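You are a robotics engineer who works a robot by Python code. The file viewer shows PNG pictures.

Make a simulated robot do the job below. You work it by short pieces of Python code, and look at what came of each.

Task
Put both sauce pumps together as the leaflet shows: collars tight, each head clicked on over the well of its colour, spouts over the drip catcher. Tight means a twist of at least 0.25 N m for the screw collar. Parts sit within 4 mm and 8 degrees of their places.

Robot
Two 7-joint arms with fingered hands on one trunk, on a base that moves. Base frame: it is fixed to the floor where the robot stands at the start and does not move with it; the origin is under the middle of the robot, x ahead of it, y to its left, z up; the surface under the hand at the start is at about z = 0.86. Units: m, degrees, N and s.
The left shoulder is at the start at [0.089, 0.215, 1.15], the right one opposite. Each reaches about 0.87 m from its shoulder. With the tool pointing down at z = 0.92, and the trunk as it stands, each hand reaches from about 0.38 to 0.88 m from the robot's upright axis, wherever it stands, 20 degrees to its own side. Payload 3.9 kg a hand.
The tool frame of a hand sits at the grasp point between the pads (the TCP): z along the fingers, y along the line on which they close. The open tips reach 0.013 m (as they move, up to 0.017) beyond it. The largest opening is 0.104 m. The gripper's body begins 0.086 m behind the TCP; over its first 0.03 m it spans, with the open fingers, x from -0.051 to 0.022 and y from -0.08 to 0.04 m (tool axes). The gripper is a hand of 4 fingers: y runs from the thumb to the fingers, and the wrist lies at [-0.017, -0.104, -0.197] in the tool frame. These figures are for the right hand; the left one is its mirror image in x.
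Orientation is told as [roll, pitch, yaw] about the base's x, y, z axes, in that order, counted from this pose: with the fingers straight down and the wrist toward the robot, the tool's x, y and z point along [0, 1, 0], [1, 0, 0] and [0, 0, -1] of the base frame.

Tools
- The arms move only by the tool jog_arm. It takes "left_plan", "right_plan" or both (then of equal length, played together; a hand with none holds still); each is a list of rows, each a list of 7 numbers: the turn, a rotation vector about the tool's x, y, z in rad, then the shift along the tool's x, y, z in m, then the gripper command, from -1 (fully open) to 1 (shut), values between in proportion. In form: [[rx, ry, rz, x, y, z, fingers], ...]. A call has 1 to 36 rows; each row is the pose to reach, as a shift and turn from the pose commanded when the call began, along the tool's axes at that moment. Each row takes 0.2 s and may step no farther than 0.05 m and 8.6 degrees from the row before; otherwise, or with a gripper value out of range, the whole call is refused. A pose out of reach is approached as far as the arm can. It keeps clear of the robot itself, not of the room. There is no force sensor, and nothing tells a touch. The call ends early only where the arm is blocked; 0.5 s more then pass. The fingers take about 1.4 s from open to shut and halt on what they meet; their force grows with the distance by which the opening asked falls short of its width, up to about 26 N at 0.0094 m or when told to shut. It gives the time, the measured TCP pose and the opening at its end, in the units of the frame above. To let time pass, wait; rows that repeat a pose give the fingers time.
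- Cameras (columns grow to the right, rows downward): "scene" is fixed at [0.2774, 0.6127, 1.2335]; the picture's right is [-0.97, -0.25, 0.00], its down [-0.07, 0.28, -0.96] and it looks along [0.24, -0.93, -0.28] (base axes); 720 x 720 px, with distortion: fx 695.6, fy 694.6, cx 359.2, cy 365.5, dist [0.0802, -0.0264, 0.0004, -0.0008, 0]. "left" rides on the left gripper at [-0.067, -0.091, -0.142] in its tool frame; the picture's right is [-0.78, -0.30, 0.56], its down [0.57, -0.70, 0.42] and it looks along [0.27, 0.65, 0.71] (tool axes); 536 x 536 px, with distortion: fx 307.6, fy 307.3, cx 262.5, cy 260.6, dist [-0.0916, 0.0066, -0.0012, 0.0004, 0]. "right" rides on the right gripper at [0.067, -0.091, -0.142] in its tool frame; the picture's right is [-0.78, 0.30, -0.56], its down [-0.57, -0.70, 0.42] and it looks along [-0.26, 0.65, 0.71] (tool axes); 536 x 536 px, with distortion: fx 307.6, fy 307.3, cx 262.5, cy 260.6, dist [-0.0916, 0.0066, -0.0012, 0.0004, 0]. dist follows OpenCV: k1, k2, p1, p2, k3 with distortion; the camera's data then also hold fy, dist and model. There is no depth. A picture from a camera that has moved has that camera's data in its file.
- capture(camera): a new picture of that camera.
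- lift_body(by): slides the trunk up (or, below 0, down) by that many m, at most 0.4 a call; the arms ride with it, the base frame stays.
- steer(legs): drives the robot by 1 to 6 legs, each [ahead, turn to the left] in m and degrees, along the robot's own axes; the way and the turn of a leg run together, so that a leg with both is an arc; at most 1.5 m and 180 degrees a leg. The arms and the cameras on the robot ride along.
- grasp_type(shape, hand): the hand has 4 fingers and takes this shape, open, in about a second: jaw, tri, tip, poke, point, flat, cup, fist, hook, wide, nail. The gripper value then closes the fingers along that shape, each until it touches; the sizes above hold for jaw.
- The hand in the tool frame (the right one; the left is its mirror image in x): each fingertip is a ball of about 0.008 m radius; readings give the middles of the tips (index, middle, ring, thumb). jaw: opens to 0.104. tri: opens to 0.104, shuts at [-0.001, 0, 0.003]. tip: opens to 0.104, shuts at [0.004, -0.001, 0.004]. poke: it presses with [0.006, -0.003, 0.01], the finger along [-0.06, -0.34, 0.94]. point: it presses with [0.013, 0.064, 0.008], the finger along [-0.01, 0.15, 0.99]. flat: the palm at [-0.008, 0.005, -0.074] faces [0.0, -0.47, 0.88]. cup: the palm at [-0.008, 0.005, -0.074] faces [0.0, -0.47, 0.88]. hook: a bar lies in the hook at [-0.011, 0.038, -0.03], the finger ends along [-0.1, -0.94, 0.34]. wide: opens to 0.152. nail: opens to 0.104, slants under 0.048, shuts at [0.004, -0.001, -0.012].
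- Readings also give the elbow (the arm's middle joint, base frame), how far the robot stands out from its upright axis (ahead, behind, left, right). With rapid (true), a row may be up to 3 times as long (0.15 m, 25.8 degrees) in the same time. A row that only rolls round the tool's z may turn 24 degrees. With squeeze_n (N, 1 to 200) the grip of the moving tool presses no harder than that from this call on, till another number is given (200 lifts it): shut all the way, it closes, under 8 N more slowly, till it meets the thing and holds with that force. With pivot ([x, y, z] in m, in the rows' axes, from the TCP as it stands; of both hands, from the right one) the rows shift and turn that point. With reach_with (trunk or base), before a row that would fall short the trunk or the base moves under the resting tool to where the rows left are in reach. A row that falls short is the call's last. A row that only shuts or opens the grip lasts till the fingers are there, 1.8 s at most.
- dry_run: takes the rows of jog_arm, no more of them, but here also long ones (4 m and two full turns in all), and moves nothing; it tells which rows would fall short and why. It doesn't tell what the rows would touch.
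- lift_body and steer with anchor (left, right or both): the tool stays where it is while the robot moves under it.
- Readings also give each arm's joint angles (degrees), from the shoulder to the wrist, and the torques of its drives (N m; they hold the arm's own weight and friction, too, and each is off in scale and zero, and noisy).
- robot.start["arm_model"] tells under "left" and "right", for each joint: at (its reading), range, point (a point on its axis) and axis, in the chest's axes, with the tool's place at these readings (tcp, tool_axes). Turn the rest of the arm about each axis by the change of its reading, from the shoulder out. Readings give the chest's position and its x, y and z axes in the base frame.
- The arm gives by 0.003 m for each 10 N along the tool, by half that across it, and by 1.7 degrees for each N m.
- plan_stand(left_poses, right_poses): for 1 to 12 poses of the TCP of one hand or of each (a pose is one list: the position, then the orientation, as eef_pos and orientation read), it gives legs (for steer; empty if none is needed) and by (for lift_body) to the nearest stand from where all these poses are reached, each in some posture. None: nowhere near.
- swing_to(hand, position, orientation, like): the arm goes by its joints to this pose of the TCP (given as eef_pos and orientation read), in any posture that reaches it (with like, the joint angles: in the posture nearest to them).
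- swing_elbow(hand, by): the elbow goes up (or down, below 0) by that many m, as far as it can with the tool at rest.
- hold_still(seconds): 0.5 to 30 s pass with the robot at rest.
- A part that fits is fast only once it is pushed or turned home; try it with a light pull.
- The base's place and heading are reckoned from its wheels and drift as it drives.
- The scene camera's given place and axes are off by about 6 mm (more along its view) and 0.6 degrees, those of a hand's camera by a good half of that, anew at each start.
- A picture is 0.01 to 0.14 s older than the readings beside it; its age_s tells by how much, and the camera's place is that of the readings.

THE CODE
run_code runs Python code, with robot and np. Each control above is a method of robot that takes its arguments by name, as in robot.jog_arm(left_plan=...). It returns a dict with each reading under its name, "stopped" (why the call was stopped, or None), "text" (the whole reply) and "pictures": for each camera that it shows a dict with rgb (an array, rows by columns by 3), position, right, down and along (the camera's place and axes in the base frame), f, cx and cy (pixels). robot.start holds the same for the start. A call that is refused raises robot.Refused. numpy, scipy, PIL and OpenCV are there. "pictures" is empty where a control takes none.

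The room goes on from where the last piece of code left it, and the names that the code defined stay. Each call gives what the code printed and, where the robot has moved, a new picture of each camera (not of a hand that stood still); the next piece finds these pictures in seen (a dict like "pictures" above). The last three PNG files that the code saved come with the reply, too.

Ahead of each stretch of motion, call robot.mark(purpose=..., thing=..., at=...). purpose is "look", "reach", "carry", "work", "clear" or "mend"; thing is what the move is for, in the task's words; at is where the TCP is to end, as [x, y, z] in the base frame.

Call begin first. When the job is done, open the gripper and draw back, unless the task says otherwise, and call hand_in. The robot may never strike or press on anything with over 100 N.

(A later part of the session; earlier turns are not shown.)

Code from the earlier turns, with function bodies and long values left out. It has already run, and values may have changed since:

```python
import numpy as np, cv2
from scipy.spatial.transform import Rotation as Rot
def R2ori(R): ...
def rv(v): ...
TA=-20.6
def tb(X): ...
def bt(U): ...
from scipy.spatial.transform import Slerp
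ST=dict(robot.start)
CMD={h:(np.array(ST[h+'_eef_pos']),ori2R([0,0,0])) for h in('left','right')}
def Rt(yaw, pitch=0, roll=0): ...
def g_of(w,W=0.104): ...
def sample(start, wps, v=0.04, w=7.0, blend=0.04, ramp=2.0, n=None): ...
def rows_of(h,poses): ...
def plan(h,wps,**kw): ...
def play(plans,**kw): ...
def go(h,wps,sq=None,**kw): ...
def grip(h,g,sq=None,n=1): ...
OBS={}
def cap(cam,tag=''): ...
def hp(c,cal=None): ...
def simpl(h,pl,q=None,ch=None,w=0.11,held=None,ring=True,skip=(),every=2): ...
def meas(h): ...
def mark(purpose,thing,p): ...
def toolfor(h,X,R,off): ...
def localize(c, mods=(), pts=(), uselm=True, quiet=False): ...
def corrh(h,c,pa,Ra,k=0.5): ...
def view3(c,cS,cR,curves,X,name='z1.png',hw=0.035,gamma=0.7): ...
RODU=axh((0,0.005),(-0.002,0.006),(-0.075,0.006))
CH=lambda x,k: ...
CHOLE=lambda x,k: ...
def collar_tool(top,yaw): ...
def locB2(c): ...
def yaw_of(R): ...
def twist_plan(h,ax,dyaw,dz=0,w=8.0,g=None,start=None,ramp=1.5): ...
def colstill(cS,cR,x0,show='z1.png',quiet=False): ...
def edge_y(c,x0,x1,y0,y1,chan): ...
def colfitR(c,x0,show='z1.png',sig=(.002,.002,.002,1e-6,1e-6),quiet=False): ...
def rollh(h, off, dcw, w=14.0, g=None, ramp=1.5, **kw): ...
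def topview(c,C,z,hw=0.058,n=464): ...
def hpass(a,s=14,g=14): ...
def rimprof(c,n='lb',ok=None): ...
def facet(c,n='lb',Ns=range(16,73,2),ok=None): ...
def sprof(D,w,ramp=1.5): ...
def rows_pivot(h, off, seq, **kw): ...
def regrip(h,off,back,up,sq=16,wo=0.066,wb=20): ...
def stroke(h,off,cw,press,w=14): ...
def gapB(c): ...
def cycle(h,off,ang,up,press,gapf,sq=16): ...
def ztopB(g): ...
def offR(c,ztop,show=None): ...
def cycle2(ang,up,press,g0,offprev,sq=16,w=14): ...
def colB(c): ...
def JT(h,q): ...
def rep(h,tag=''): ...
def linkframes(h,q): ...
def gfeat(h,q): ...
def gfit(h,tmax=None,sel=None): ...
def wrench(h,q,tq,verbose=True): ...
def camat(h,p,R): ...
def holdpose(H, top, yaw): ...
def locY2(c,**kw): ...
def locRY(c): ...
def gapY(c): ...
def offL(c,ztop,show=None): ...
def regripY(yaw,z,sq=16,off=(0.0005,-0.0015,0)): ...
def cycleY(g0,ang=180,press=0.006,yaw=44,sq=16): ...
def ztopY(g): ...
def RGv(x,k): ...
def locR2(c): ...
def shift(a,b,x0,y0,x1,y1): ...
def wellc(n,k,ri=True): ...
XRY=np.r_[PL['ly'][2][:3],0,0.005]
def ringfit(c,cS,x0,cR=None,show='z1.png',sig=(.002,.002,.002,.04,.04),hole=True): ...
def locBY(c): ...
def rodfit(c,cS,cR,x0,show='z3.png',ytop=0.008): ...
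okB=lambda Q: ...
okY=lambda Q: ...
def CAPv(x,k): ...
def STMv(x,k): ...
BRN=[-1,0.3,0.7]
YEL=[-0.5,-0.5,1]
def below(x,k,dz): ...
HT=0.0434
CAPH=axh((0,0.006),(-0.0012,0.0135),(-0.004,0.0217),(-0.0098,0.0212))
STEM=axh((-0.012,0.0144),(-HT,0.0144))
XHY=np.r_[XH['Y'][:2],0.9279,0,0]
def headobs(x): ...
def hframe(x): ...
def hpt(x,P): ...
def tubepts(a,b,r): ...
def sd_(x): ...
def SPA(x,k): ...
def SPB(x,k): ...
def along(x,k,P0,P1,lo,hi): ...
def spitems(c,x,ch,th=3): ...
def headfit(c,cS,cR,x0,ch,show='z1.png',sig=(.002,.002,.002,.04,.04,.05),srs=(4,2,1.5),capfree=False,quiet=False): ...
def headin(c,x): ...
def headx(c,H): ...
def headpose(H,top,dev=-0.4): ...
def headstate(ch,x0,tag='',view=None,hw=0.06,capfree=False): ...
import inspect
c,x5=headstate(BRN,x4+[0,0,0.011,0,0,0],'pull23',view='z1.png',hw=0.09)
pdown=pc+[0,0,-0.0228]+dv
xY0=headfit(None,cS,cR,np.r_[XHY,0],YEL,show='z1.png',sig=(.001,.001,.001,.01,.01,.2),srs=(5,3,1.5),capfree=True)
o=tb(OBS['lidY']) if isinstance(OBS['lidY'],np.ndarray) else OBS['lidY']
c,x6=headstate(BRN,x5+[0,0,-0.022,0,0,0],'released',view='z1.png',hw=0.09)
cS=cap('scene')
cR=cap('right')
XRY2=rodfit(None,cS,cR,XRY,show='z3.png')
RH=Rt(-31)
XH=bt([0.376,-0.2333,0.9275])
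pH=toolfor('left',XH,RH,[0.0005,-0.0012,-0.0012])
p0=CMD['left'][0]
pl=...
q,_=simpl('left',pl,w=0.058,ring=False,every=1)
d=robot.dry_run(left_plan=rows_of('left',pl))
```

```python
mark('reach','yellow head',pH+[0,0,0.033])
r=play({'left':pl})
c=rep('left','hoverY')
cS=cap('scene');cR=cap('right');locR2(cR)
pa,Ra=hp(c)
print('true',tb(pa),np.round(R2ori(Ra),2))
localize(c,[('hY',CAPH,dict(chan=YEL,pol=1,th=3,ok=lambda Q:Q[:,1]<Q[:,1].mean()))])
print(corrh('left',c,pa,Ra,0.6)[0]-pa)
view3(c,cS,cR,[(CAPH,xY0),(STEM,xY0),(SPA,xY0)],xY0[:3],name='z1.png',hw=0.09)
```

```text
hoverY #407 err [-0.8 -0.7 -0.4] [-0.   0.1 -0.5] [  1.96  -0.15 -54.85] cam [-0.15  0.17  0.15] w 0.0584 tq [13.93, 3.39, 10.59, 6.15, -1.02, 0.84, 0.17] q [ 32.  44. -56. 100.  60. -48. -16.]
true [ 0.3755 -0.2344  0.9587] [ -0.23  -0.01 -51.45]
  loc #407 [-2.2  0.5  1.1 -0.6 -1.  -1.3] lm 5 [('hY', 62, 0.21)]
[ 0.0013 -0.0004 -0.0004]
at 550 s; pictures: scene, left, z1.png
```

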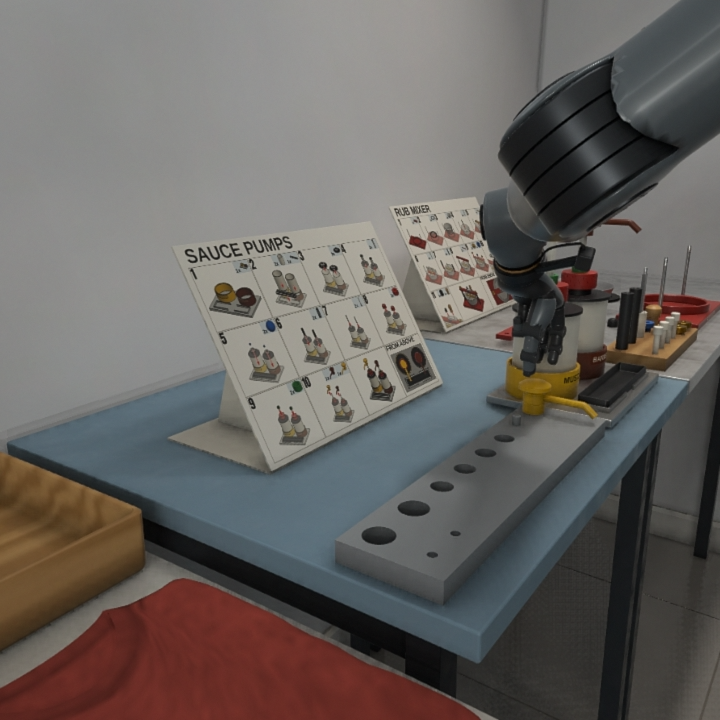

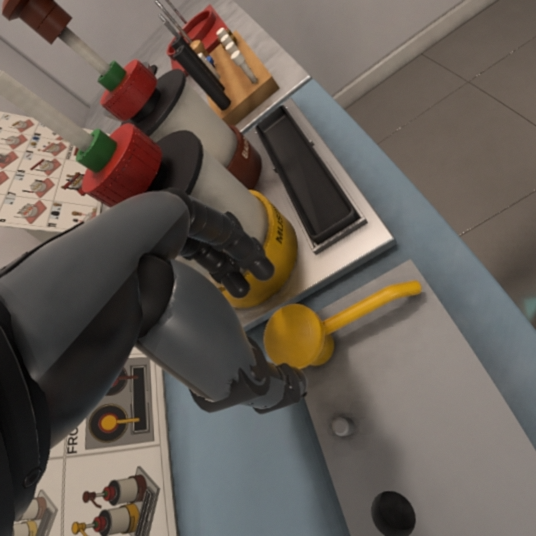

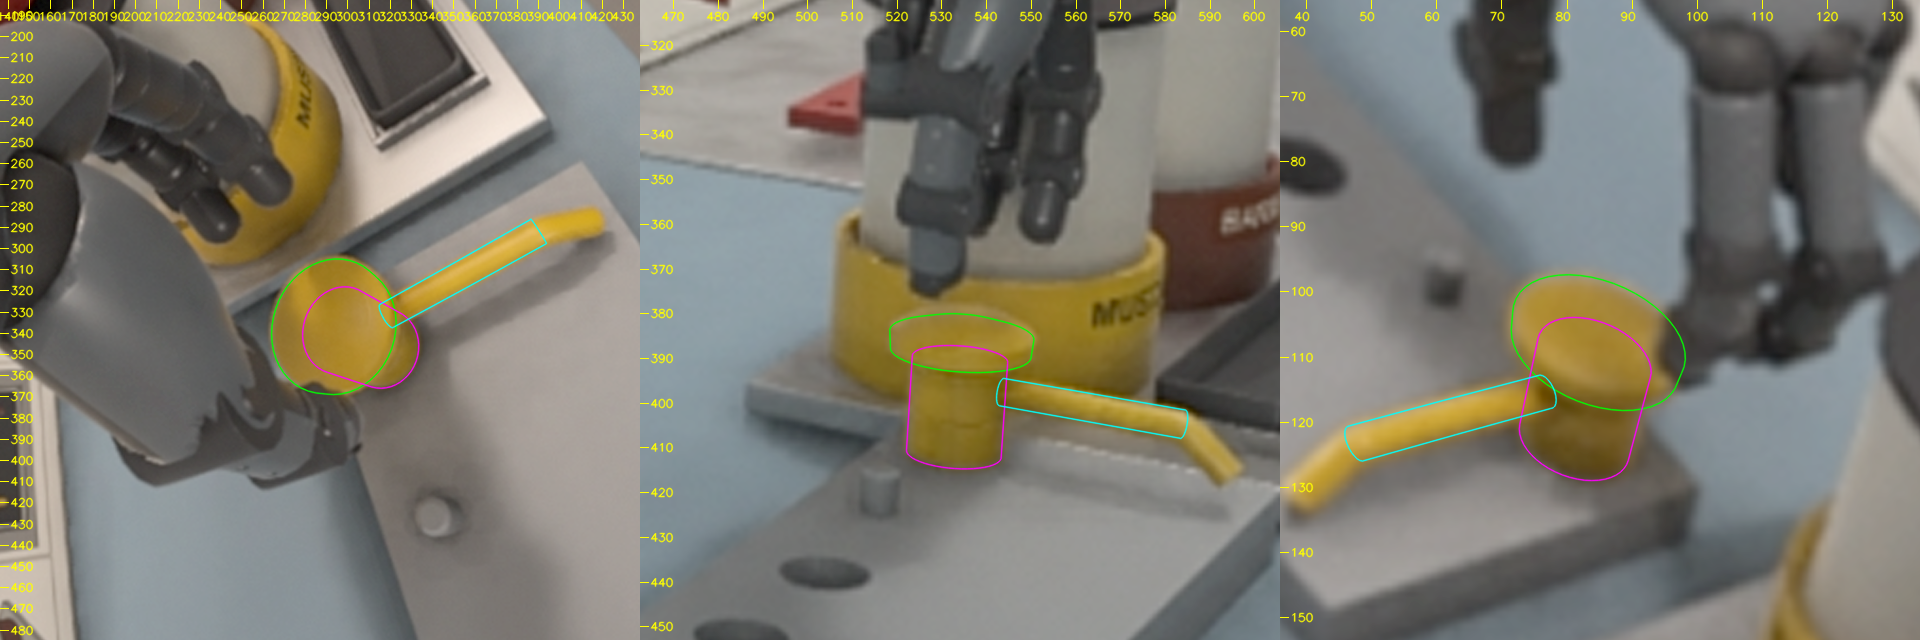

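```python
import types,dis
mine=set('c0,w,pT,RT,p0,R0,pz,r,c,x4,x5,pc,Rc,dv,pdown,xB,RH,pH,sv,pl,q,yw,R_,cS,cR,xY0,o,x6,XRY2,XH,d,pa,Ra,n'.split(','))
def gl(code):
    s=set(i.argval for i in dis.get_instructions(code) if i.opname=='LOAD_GLOBAL')
    for k in code.co_consts:
        if isinstance(k,types.CodeType):s|=gl(k)
    return s
for nme,f in list(globals().items()):
    if isinstance(f,types.FunctionType) and f.__globals__ is globals():
        u=gl(f.__code__)&mine
        if u:print(nme,u)
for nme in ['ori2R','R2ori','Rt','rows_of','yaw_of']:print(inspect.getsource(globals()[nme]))
```

```text
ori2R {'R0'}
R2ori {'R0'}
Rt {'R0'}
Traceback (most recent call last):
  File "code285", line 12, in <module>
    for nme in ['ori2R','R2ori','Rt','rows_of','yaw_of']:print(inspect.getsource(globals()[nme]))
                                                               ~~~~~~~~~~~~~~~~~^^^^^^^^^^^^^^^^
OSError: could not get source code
at 550 s; pictures: none, as the robot has not moved
```

```python
R0=np.array([[0.,1,0],[1,0,0],[0,0,-1]])
print(TA, np.round(R2ori(Rt(0)),2), np.round(R2ori(CMD['right'][1]),2), yaw_of(CMD['right'][1]))
p_,R_m=meas('left');print('meas err',np.round(np.degrees(Rot.from_matrix(R_m@CMD['left'][1].T).as_rotvec()),2))
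print('cmd ori',np.round(R2ori(CMD['left'][1]),2),'yaw',yaw_of(CMD['left'][1]))
# would the earlier cam poses be affected?
c=cap('left');pa,Ra=hp(c);print(tb(pa),np.round(R2ori(Ra),2))
for yw in (-86,-80,-70):
    R_=Rt(yw);pH=toolfor('left',XH,R_,[0.0005,-0.0012,-0.0012])
    print('yaw',yw)
    pl=plan('left',[(pH,R_)],v=0.02);q,_=simpl('left',pl,w=0.054,ring=False,every=0,skip=('headY',))
    top=bt([0.4095,-0.3535,1.148])
    pl2=sample((pH,R_,1),[(pH+[0,0,0.03],R_,1),(bt([0.372,-0.225,1.02]),R_,1),(bt([0.375,-0.24,1.13]),R_,1),(bt([0.395,-0.30,1.18]),R_,1),(top+[0,0,0.022],R_,1),(top,R_,1)])
    simpl('left',pl2,q=q,w=0.04,ring=False,every=2,skip=('headY',))
```

```text
-20.6 [  0.    0.  -20.6] [ 0.   0.  -6.6] 14.0
meas err [-0.18  0.12  0.17]
cmd ori [   0.56    2.04 -106.62] yaw -86.02061496982262
[ 0.3755 -0.2344  0.9587] [   0.44    1.84 -106.47]
yaw -86
worst (0.014, 'fing', 'lidY', 0) emax 0.0001 q [ 31.  42. -56.  95.  62. -44. -20.]
   [ 0.376 -0.235  0.935] [ 31.  43. -56.  96.  62. -44. -19.] 0.0001 [0.21 0.16 1.22] [(0.019, 'palm', 'lidY'), (0.02, 'fing', 'jarY')]
   [ 0.373 -0.229  0.999] [ 32.  49. -52. 106.  63. -50. -14.] 0.0 [0.21 0.18 1.24] [(0.03, 'fing', 'lidY'), (0.032, 'fing', 'lidY')]
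   [ 0.373 -0.232  1.071] [ 36.  53. -48. 114.  67. -56. -10.] 0.0 [0.23 0.19 1.27] [(0.059, 'fing', 'rodY'), (0.06, 'fing', 'rodY')]
   [ 0.38  -0.253  1.136] [ 43.  52. -45. 114.  72. -63.  -6.] 0.0 [0.25 0.17 1.29] [(0.057, 'fing', 'rodY'), (0.063, 'fing', 'rodY')]
   [ 0.396 -0.307  1.172] [ 52.  44. -47. 105.  72. -67.  -4.] 0.0 [0.27 0.12 1.3 ] [(0.041, 'fing', 'rodY'), (0.044, 'fing', 'rodY')]
   [ 0.41  -0.354  1.157] [ 57.  36. -50.  95.  71. -65.  -6.] 0.0 [0.28 0.07 1.3 ] [(0.029, 'thumbtip', 'rodY'), (0.032, 'fing', 'rodY')]
   [ 0.41  -0.354  1.148] [ 56.  36. -51.  94.  70. -64.  -6.] 0.0001 [0.28 0.07 1.3 ] [(0.022, 'thumbtip', 'rodY'), (0.025, 'fing', 'rodY')]
worst (0.017, 'fing', 'lidY', 1) emax 0.0001 q [ 56.  36. -51.  94.  70. -64.  -6.]
yaw -80
worst (0.014, 'fing', 'lidY', 0) emax 0.0001 q [ 28.  42. -56.  96.  54. -43. -11.]
   [ 0.376 -0.235  0.935] [ 29.  43. -55.  98.  54. -44. -10.] 0.0001 [0.2  0.16 1.21] [(0.02, 'palm', 'lidY'), (0.021, 'fing', 'jarY')]
   [ 0.373 -0.229  0.999] [ 30.  48. -51. 108.  56. -50.  -6.] 0.0 [0.2  0.18 1.24] [(0.032, 'fing', 'lidY'), (0.032, 'fing', 'lidY')]
   [ 0.373 -0.232  1.071] [ 33.  52. -47. 115.  61. -57.  -2.] 0.0 [0.22 0.19 1.26] [(0.06, 'fing', 'rodY'), (0.061, 'fing', 'rodY')]
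   [ 0.38  -0.253  1.136] [ 41.  51. -44. 116.  65. -64.   2.] 0.0 [0.24 0.17 1.28] [(0.057, 'fing', 'rodY'), (0.06, 'fing', 'rodY')]
   [ 0.396 -0.307  1.172] [ 51.  43. -46. 107.  66. -67.   3.] 0.0 [0.27 0.12 1.29] [(0.042, 'fing', 'rodY'), (0.043, 'fing', 'rodY')]
   [ 0.41  -0.354  1.157] [ 55.  36. -50.  97.  64. -65.   2.] 0.0 [0.27 0.07 1.29] [(0.029, 'thumbtip', 'rodY'), (0.033, 'fing', 'rodY')]
   [ 0.41  -0.354  1.148] [ 55.  35. -50.  96.  64. -64.   2.] 0.0001 [0.27 0.07 1.29] [(0.022, 'thumbtip', 'rodY'), (0.026, 'fing', 'rodY')]
worst (0.018, 'fing', 'lidY', 1) emax 0.0001 q [ 55.  35. -50.  96.  64. -64.   2.]
yaw -70
worst (0.014, 'fing', 'jarY', 3) emax 0.0002 q [ 24.  40. -54.  98.  41. -44.   4.]
   [ 0.376 -0.235  0.935] [ 25.  41. -53.  99.  41. -45.   4.] 0.0001 [0.18 0.17 1.2 ] [(0.018, 'fing', 'jarY'), (0.019, 'fing', 'jarY')]
   [ 0.374 -0.229  0.999] [ 26.  46. -50. 110.  44. -52.   8.] 0.0 [0.19 0.18 1.22] [(0.029, 'fing', 'lidY'), (0.03, 'fing', 'lidY')]
   [ 0.373 -0.232  1.071] [ 30.  50. -45. 117.  49. -59.  11.] 0.0 [0.21 0.19 1.24] [(0.06, 'fing', 'rodY'), (0.061, 'fing', 'rodY')]
   [ 0.38  -0.253  1.136] [ 37.  49. -43. 119.  55. -67.  14.] 0.0 [0.23 0.17 1.26] [(0.058, 'fing', 'rodY'), (0.06, 'fing', 'rodY')]
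   [ 0.396 -0.307  1.172] [ 47.  41. -45. 110.  56. -70.  15.] 0.0 [0.26 0.12 1.28] [(0.042, 'fing', 'rodY'), (0.043, 'fing', 'rodY')]
   [ 0.41  -0.354  1.157] [ 52.  34. -48.  99.  54. -68.  14.] 0.0 [0.27 0.07 1.28] [(0.029, 'thumbtip', 'rodY'), (0.033, 'fing', 'rodY')]
   [ 0.41  -0.354  1.148] [ 52.  34. -49.  99.  53. -67.  14.] 0.0001 [0.26 0.07 1.27] [(0.021, 'thumbtip', 'rodY'), (0.026, 'fing', 'rodY')]
worst (0.015, 'fing', 'lidY', 1) emax 0.0001 q [ 52.  34. -49.  99.  53. -67.  14.]
at 550 s; pictures: none, as the robot has not moved
```

```python
localize(c,[('hY',CAPH,dict(chan=YEL,pol=1,th=3,ok=lambda Q:Q[:,1]<Q[:,1].mean()))])
dcor=corrh('left',c,pa,Ra,0.6)[0]-pa;print(dcor,pa-CMD['left'][0])
RH=Rt(-86)
pH=toolfor('left',XH,RH,[0.0005,-0.0012,-0.0012])-dcor*[1,1,0.5]
mark('reach','yellow head',pH)
r=go('left',[(pH+[0,0,0.016],RH,g_of(0.056)),(pH,RH,g_of(0.054))],v=0.02,blend=0.005)
c=rep('left','atY');cS=cap('scene');cR=cap('right');locR2(cR)
view3(c,cS,cR,[(CAPH,xY0),(STEM,xY0),(SPA,xY0)],xY0[:3],name='z1.png',hw=0.06)
pa,Ra=hp(c);print('head in tool',np.round(Ra.T@(XH-pa)*1e3,1))
```

```text
loc #410 [-2.1  0.5  1.1 -0.5 -1.1 -1.2] lm 5 [('hY', 61, 0.21)]
[ 0.0013 -0.0003 -0.0003] [-0.      0.0001 -0.0005]
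atY #411 err [ 0.6 -0.3  0.6] [-0.9  0.3  1.2] [0.15 0.06 0.05] cam [ 0.08  0.04 -0.03] w 0.0544 tq [13.89, 3.27, 10.29, 5.82, -0.81, 0.92, 0.22] q [ 31.  42. -56.  95.  62. -44. -20.]
head in tool [ 2.8 -1.2  0.2]
at 551 s; pictures: scene, left, z1.png
```

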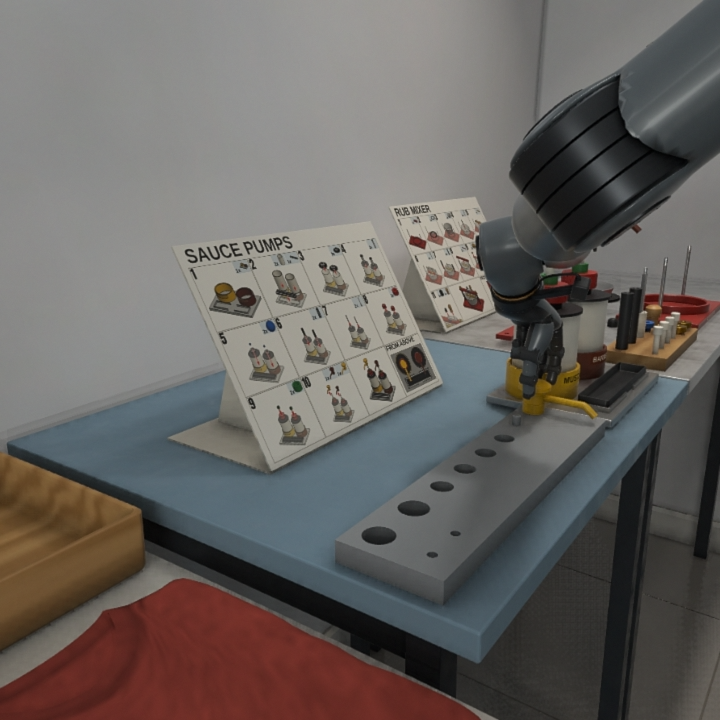

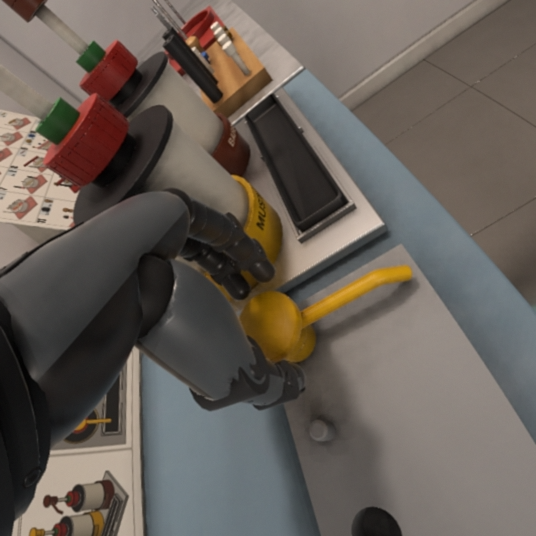

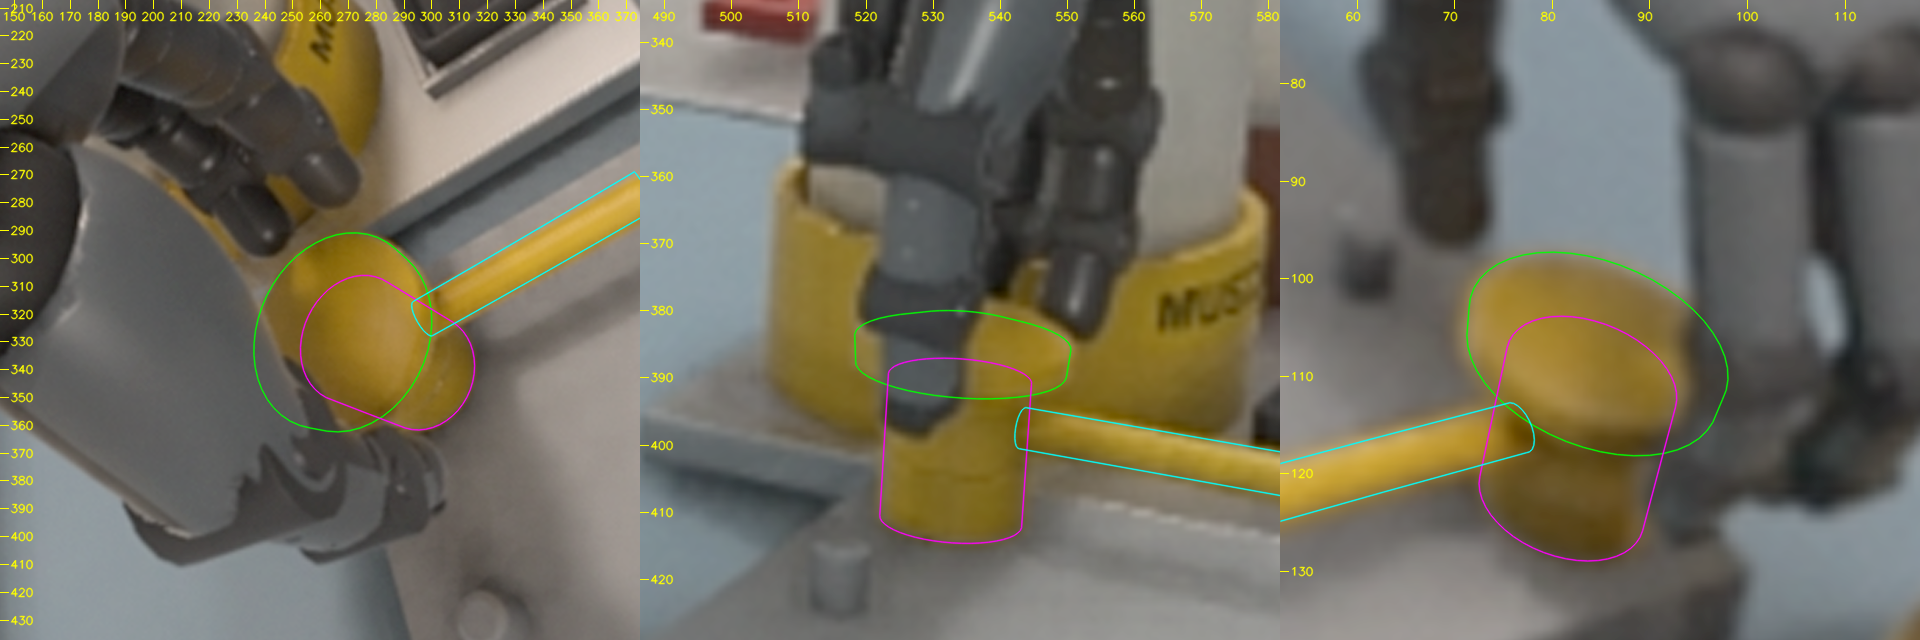

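```python
localize(c,[('hY',CAPH,dict(chan=YEL,pol=1,th=3,ok=lambda Q:(Q[:,1]<Q[:,1].mean())&(Q[:,0]>Q[:,0].mean()-10)))])
pk,Rk=corrh('left',c,pa,Ra,0.8);print('head in tool',np.round(Rk.T@(XH-pk)*1e3,1))
pg=CMD['left'][0]+[0,0,-0.001]
mark('reach','yellow head',pg)
r=play({'left':[(pg,RH,g_of(0.049)),(pg,RH,1.0)]},squeeze_n=8)
print('w',ST['left_width'])
mark('carry','yellow head',pg+[0,0,0.03])
r=go('left',[(pg+[0,0,0.03],)],v=0.012)
c=rep('left','liftY');cS=cap('scene');cR=cap('right');locR2(cR)
x0=xY0.copy();x0[:3]=XH+[0,0,0.03];x0[3:5]=0
xY1=headfit(c,cS,cR,x0,YEL,show='z1.png')
HY=headin(c,xY1)
```

```text
loc #411 [-0.5 -0.4  0.9 -0.4  0.1 -0. ] lm 1 [('hY', 40, 0.17)]
head in tool [ 1.7 -0.8 -1.5]
w 0.0373
liftY #414 err [ 1.2 -1.6  0.4] [ 0.4 -0.1  1.8] [-0.   -0.1   0.15] cam [0.03 0.02 0.09] w 0.0374 tq [15.05, 3.35, 10.38, 5.09, -0.92, 0.66, 0.25] q [ 31.  45. -55. 100.  62. -46. -17.]
fit [ 0.2722 -0.351   0.9569  0.0176  0.0032 -0.0042] sd [0.  0.1 0.1 5.  1.8 1.4] [(414, 77, 0.38, 0.38), (414, 37, 0.19, 0.11), (414, 26, 0.11, 0.03), (414, 12, 0.2, -0.2), (415, 35, 0.49, -0.28), (415, 18, 0.75, 0.75), (415, 18, 0.43, 0.04), (416, 26, 0.11, -0.11), (416, 15, 0.25, -0.02), (416, 19, 0.21, 0.13)]
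  in hand top [ 3.7 -1.6  0.4] tilt [-0.43 -0.89] world tilt [1.01 0.18] spout dev -0.24 bottom [ 0.3779 -0.2321  0.9135]
at 554 s; pictures: scene, left, z1.png
```

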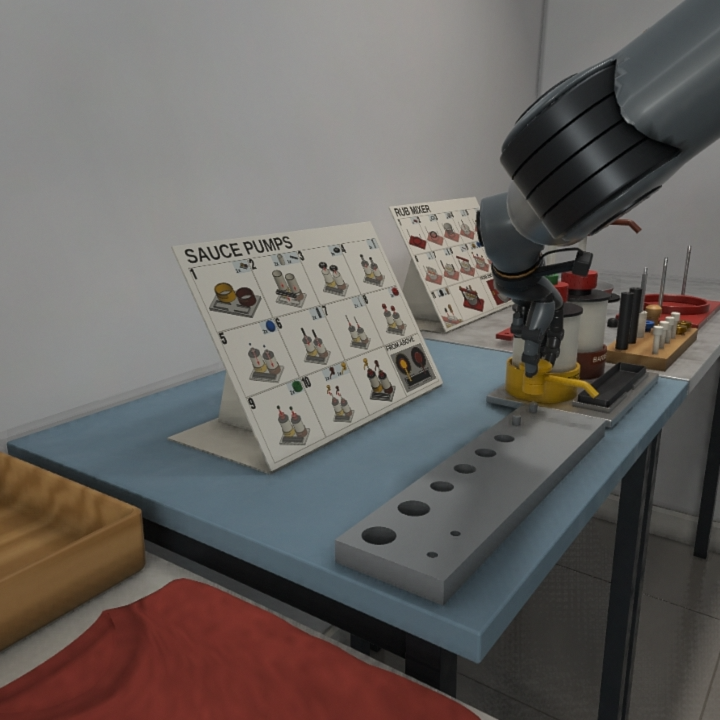

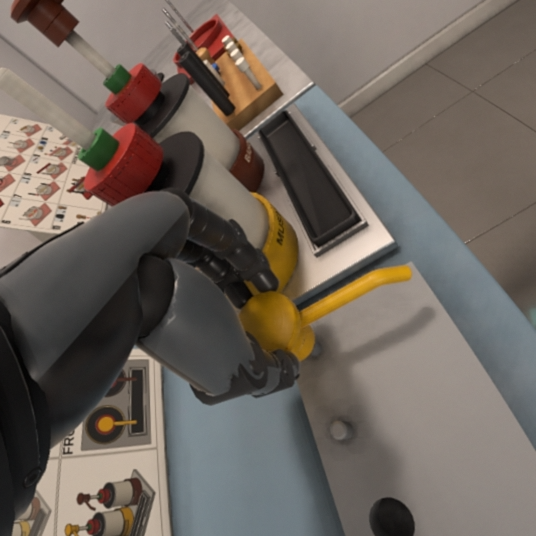

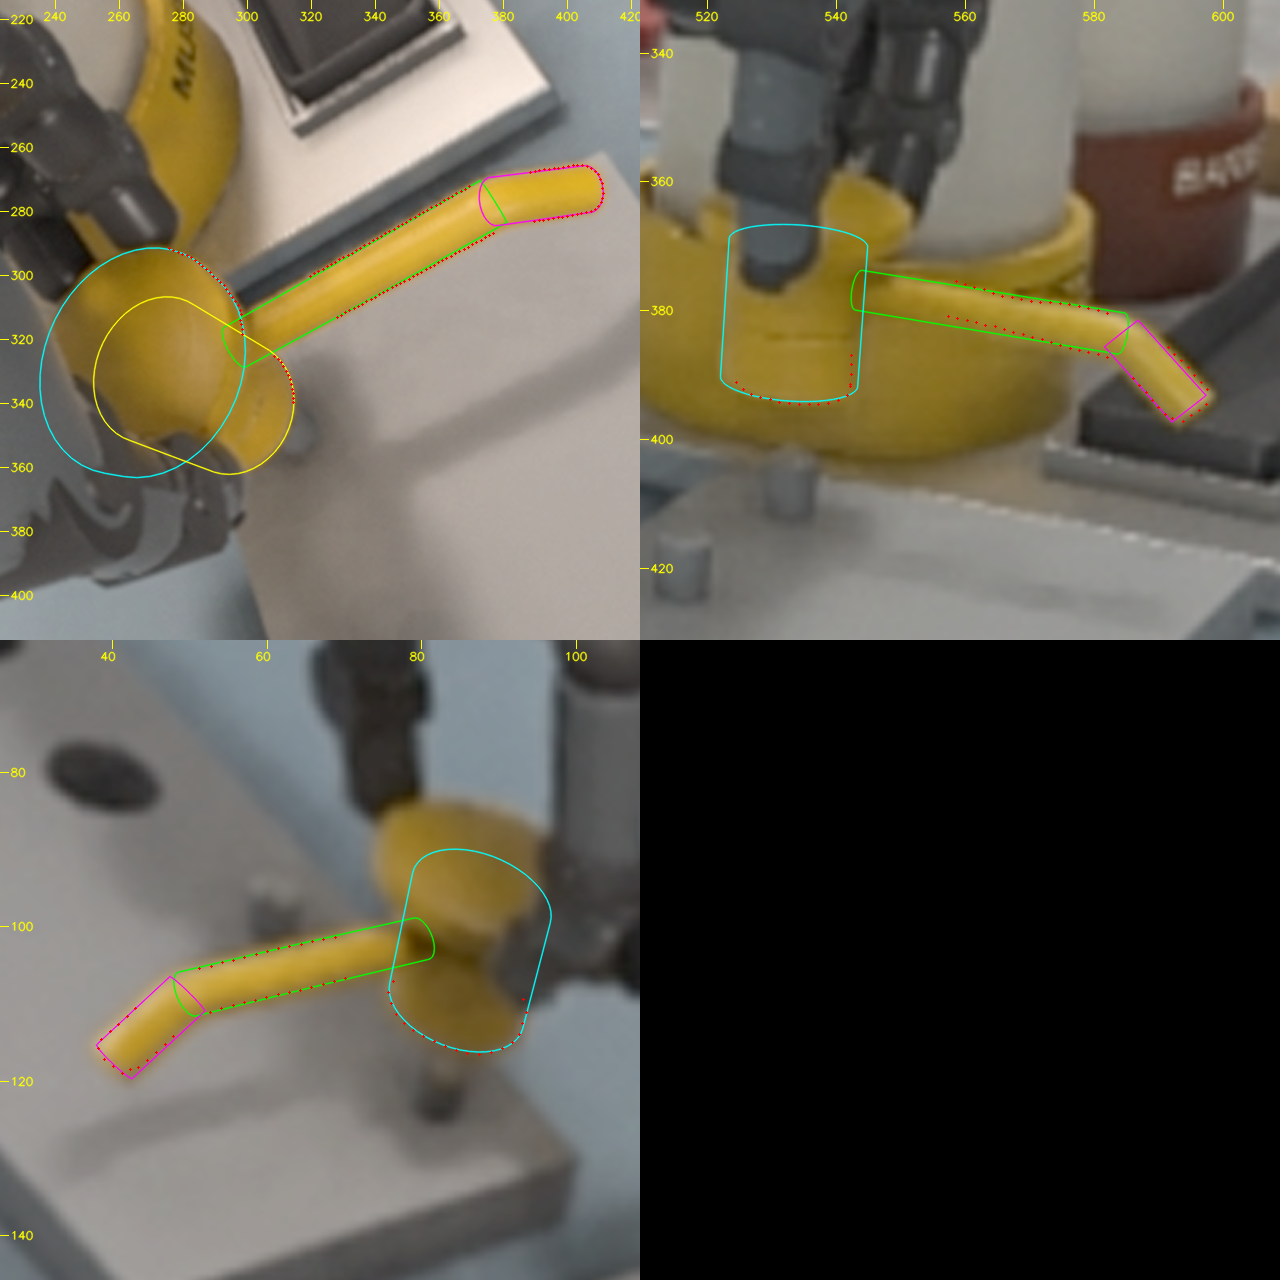

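```python
OBS.pop('headY',None)
XRY=XRY2.copy();XRY[:3]=bt([0.4094,-0.3540,1.1184]);XRY[3:]=0
top=XRY[:3]+[0,0,HT+0.008]
HYm=(HY[0],HY[1])
pT_,RT_=headpose(HYm,top)
print(tb(pT_),np.round(R2ori(RT_),2),yaw_of(RT_))
pl=plan('left',[(bt([0.374,-0.228,1.03]),),(bt([0.380,-0.250,1.14]),),(bt([0.398,-0.31,1.186]),RT_),(pT_+[0,0,0.010],RT_),(pT_,RT_)],v=0.04,blend=0.025)
q,_=simpl('left',pl,w=0.04,ring=False,every=1,held=(0.005,0.03,0.0155))
d=robot.dry_run(left_plan=rows_of('left',pl));print(d['text'][:200])
```

```text
[ 0.4058 -0.3558  1.1702] [   0.43   -0.89 -106.67] -86.07133419110653
   [ 0.374 -0.234  0.964] [ 31.  46. -54. 101.  62. -47. -17.] 0.0001 [0.21 0.17 1.23] [(0.016, 'fing', 'lidY'), (0.017, 'fing', 'lidY')]
   [ 0.374 -0.231  0.991] [ 32.  48. -53. 105.  63. -50. -15.] 0.0 [0.21 0.18 1.24] [(0.025, 'fing', 'lidY'), (0.025, 'fing', 'lidY')]
   [ 0.374 -0.23   1.027] [ 33.  51. -50. 109.  65. -53. -13.] 0.0 [0.22 0.18 1.25] [(0.041, 'fing', 'lidY'), (0.044, 'fing', 'lidY')]
   [ 0.376 -0.234  1.062] [ 36.  52. -48. 112.  67. -56. -10.] 0.0 [0.23 0.19 1.26] [(0.056, 'fing', 'rodY'), (0.057, 'fing', 'lidY')]
   [ 0.378 -0.241  1.097] [ 38.  52. -47. 114.  69. -59.  -8.] 0.0 [0.23 0.18 1.28] [(0.051, 'fing', 'rodY'), (0.052, 'fing', 'rodY')]
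   [ 0.38 -0.25  1.13] [ 42.  52. -45. 114.  71. -62.  -6.] 0.0 [0.24 0.17 1.29] [(0.057, 'fing', 'rodY'), (0.061, 'fing', 'rodY')]
   [ 0.386 -0.271  1.156] [ 46.  50. -45. 112.  72. -65.  -5.] 0.0 [0.26 0.15 1.29] [(0.049, 'fing', 'rodY'), (0.054, 'fing', 'rodY')]
   [ 0.395 -0.299  1.176] [ 51.  46. -46. 108.  73. -66.  -4.] 0.0 [0.27 0.13 1.3 ] [(0.04, 'held', 'rodY'), (0.048, 'fing', 'rodY')]
   [ 0.401 -0.331  1.183] [ 55.  41. -47. 102.  72. -67.  -4.] 0.0 [0.28 0.1  1.31] [(0.022, 'held', 'rodY'), (0.052, 'fing', 'rodY')]
   [ 0.405 -0.354  1.177] [ 57.  37. -49.  97.  71. -66.  -4.] 0.0 [0.28 0.07 1.31] [(0.013, 'held', 'rodY'), (0.047, 'thumbtip', 'rodY')]
   [ 0.406 -0.356  1.17 ] [ 57.  36. -49.  96.  70. -65.  -5.] 0.0001 [0.28 0.07 1.3 ] [(0.006, 'held', 'rodY'), (0.04, 'thumbtip', 'rodY')]
worst (0.006, 'held', 'rodY', 10) emax 0.0001 q [ 57.  36. -49.  96.  70. -65.  -5.]
every row is in reach
left fingertips at the last pose, as now bent (base frame): [[0.248, -0.494, 1.167], [0.267, -0.501, 1.168], [0.294, -0.475, 1.234], [0.272, -0.445, 1.167]]
at 554 s; pictures: scene
```

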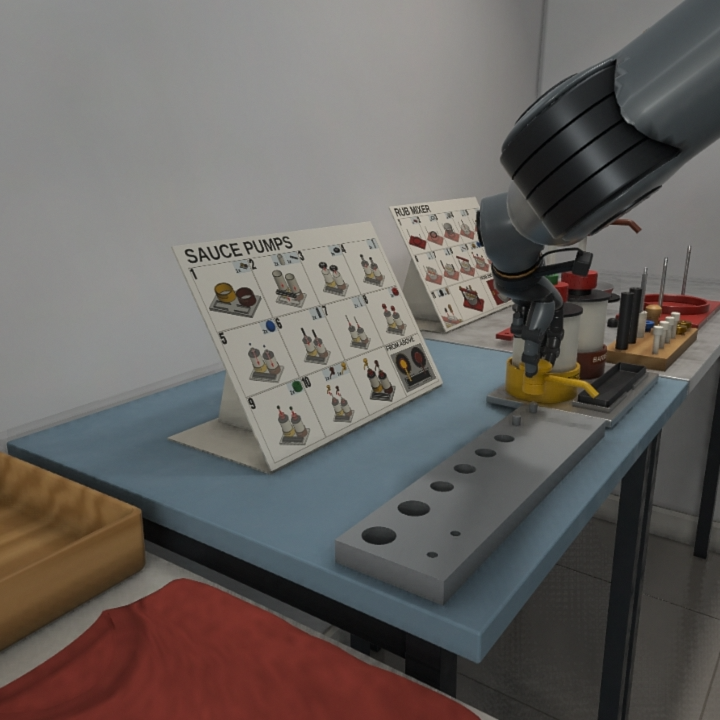

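```python
mark('carry','yellow head',pT_)
r=play({'left':pl})
c=rep('left','hoverRodY');w=wrench('left',ST['left_joint angles'],ST['left_joint torques']);cS=cap('scene');cR=cap('right');locR2(cR)
x0=headx(c,HYm)
xY2=headfit(c,cS,cR,x0,YEL,show='z1.png')
HY2=headin(c,xY2)
xY2b=headfit(None,cS,cR,x0,YEL,show=None)
print('obs only: top',tb(xY2b[:3]),'bottom',tb(hpt(xY2b,[0,0,-HT])),np.degrees(xY2b[3:]))
XR=rodfit(None,cS,cR,XRY,show='z3.png');print('rod',tb(XR[:3]),np.degrees(XR[3:]))
view3(c,cS,cR,[(STEM,xY2),(RODU,XR)],xY2[:3]-[0,0,0.04],name='z2.png',hw=0.06)
```

```text
hoverRodY #417 err [0.6 1.5 0. ] [0.6 1.6 0.2] [-0.   -0.07  0.12] cam [ 0.12 -0.05  0.07] w 0.0364 tq [18.65, 2.81, 12.6, 4.76, -1.05, 1.07, 0.19] q [ 57.  37. -50.  96.  70. -65.  -4.]
F [-0.4  0.8 -0.2] M [-0.01  0.12] T -0.06 +- 0.10 res [-1.   0.3 -0.3  1.5 -0.9  0.1  0.1]
fit [ 0.259  -0.4725  1.1718 -0.0343  0.0164 -0.0024] sd [0.  0.1 0.1 4.6 1.6 1.3] [(417, 76, 0.33, 0.33), (417, 42, 0.22, 0.1), (417, 26, 0.23, -0.06), (417, 12, 0.67, 0.67), (418, 33, 0.35, -0.03), (418, 17, 1.25, 0.15), (418, 24, 0.31, -0.24), (419, 25, 0.6, -0.6), (419, 19, 0.35, -0.25), (419, 27, 0.22, -0.15)]
  in hand top [ 3.1 -2.7 -1.4] tilt [-0.78  1.39] world tilt [-1.96  0.94] spout dev -0.14 bottom [ 0.4086 -0.3528  1.1285]
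fit [ 0.2581 -0.4732  1.1721 -0.0254  0.0226  0.0048] sd [0.1 0.3 0.1 7.3 2.5 1.9] [(418, 32, 0.33, 0.27), (418, 18, 0.16, 0.13), (418, 23, 0.14, -0.0), (419, 26, 0.5, -0.49), (419, 20, 0.16, -0.16), (419, 27, 0.27, -0.27)]
obs only: top [ 0.4081 -0.3521  1.1721] bottom [ 0.4076 -0.3535  1.1288] [-1.4547  1.2964  0.2734]
fit [ 0.2591 -0.4755  1.1189  0.002   0.01  ] sd [0.2 0.2 0.2 4.9 5.1] [(418, 32, 0.26, 0.08), (419, 58, 0.26, -0.21)]
rod [ 0.4099 -0.3539  1.1189] [0.1174 0.5749]
at 557 s; pictures: scene, left, z1.png, z3.png, z2.png
```

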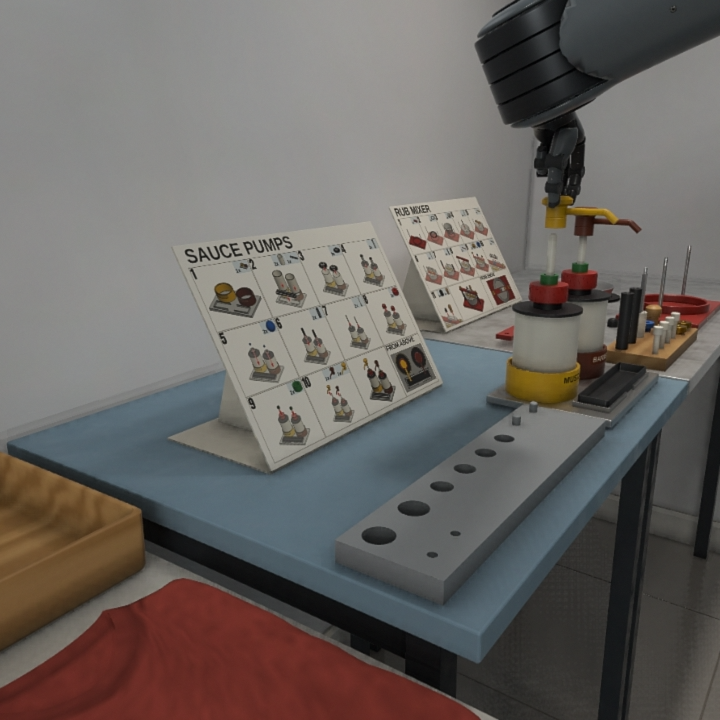

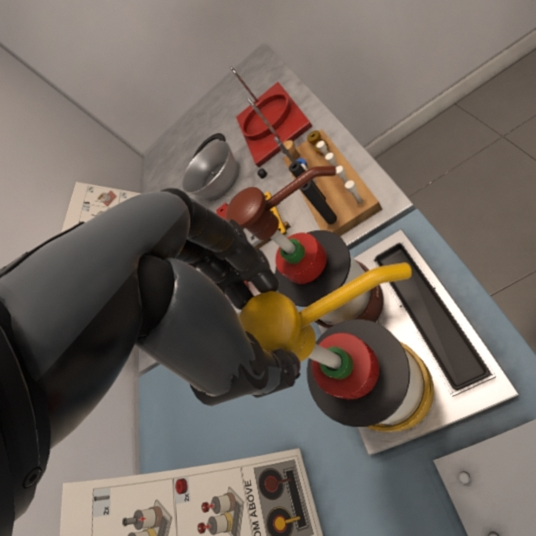

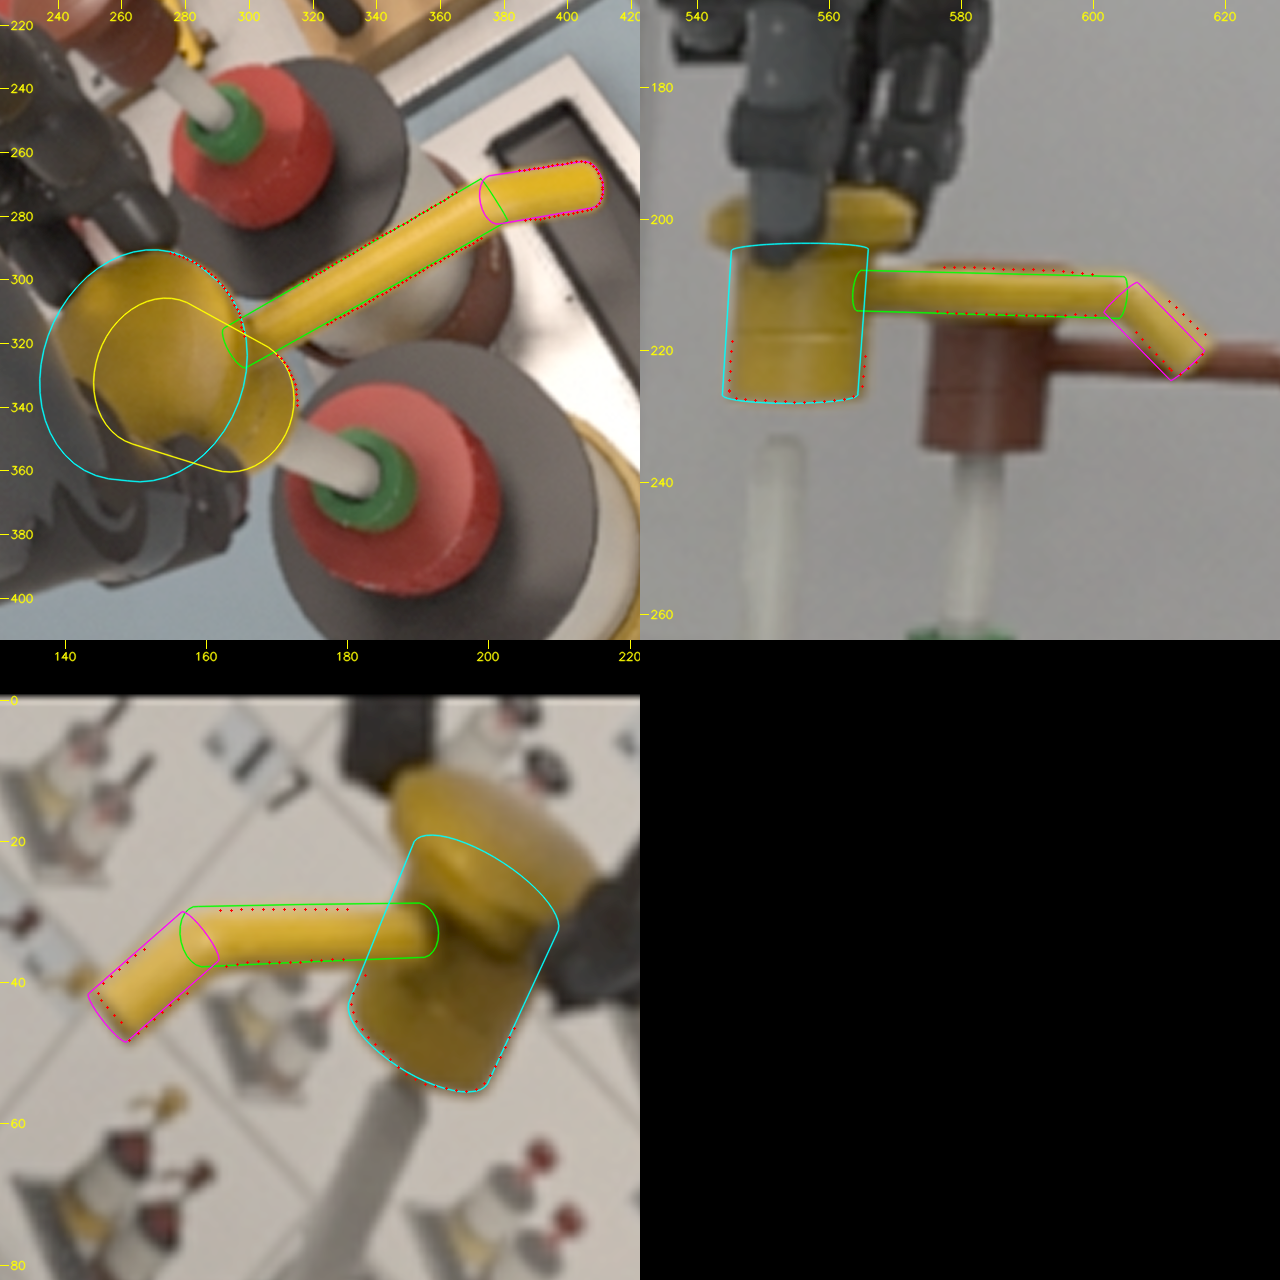

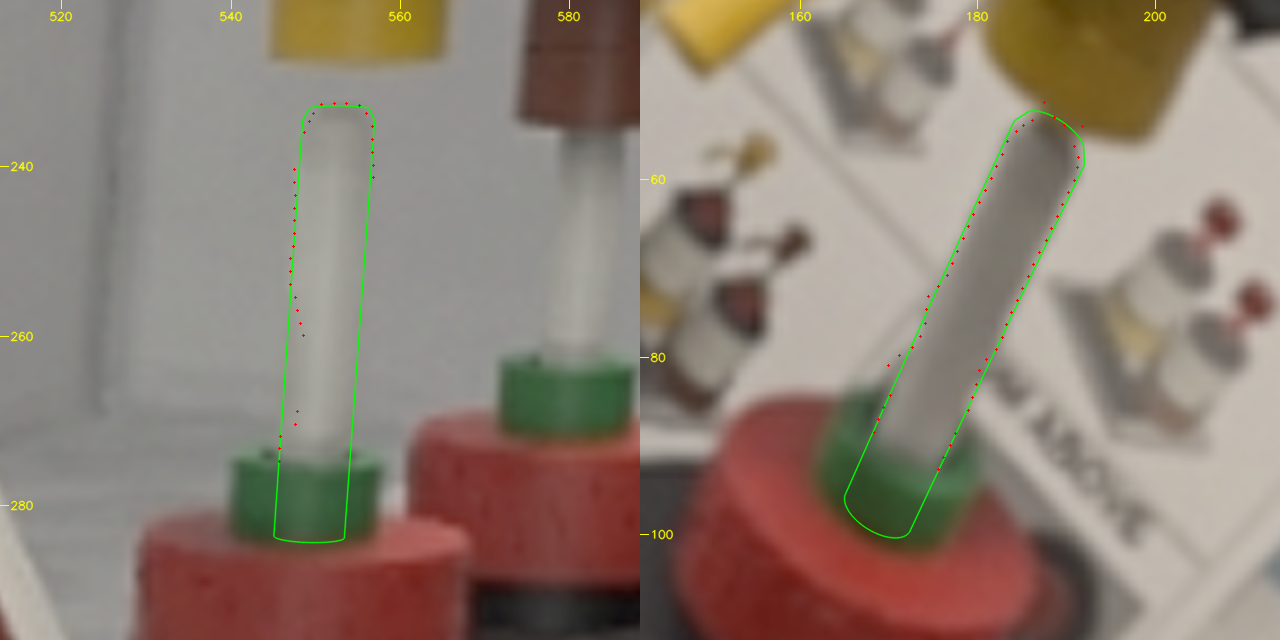

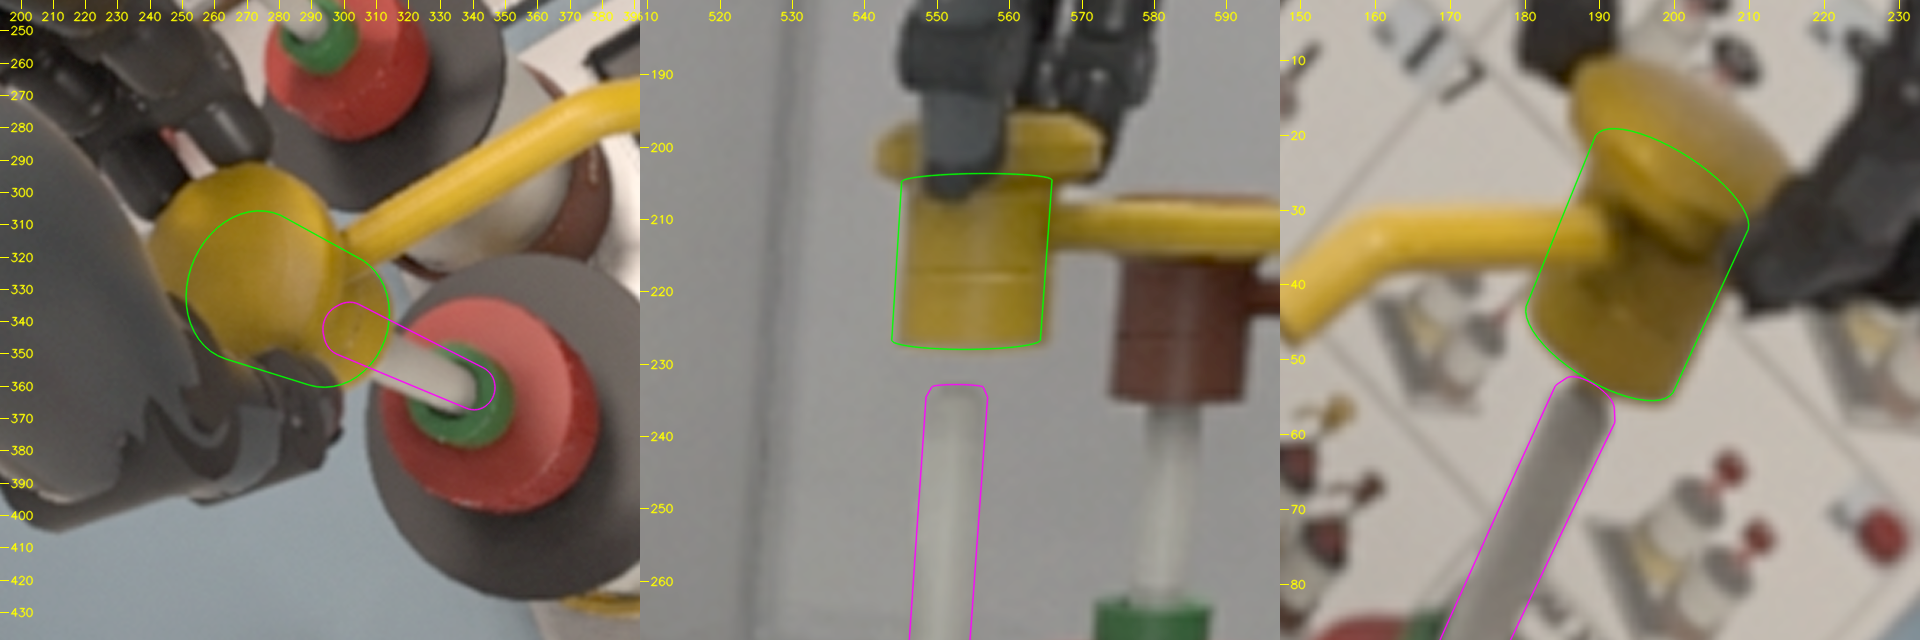

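```python
pc,Rc=CMD['left']
tl=0.5*(xY2[3:5]+xY2b[3:5])*0.75
dR=rv([-tl[0],-tl[1],0])
B=hpt(xY2b,[0,0,-HT])
tgt=XR[:3].copy();tgt=bt(tb(tgt)+[0.0003,0,0]);tgt[2]=B[2]-0.006
p1=tgt+dR@(pc-B);R1=dR@Rc
print(np.round((p1-pc)*1e3,1),np.round(R2ori(R1),2))
p2=p1+[0,0,-0.012]
mark('carry','yellow head',p2)
pl=[(pc+(p1-pc)*0.6,Slerp([0,1],Rot.from_matrix([Rc,R1]))(0.6).as_matrix(),1.0),(p1,R1,1.0)]+[(p1+[0,0,-z],R1,1.0) for z in (0.003,0.006,0.009,0.012)]
r=play({'left':pl})
x0=xY2b.copy();x0[:3]=tgt+[0,0,HT-0.012];x0[3:5]*=0.3
c,xY3=headstate(YEL,x0,'on tip',view='z1.png')
```

```text
[ 1.7 -2.3 -6.1] [   0.87    0.58 -106.67]
on tip #420 err [-0.6 -0.6  1.6] [0.4 0.7 2.4] [-0.03  0.08  0.22] cam [ 0.02 -0.   -0.05] w 0.0373 tq [17.43, 3.12, 10.66, 3.56, -0.89, 0.5, 0.18] q [ 57.  35. -51.  94.  69. -64.  -5.]
F [-0.1 -0.3  3.1] M [-0.01  0.04] T -0.07 +- 0.10 res [-0.1  0.4 -0.3  0.6 -0.2  0.1  0. ]
   top [ 0.4102 -0.3545  1.1557] bottom [ 0.4109 -0.354   1.1123] tilt [ 0.2 -1. ] spout 0.9
at 558 s; pictures: scene, left, z1.png
```

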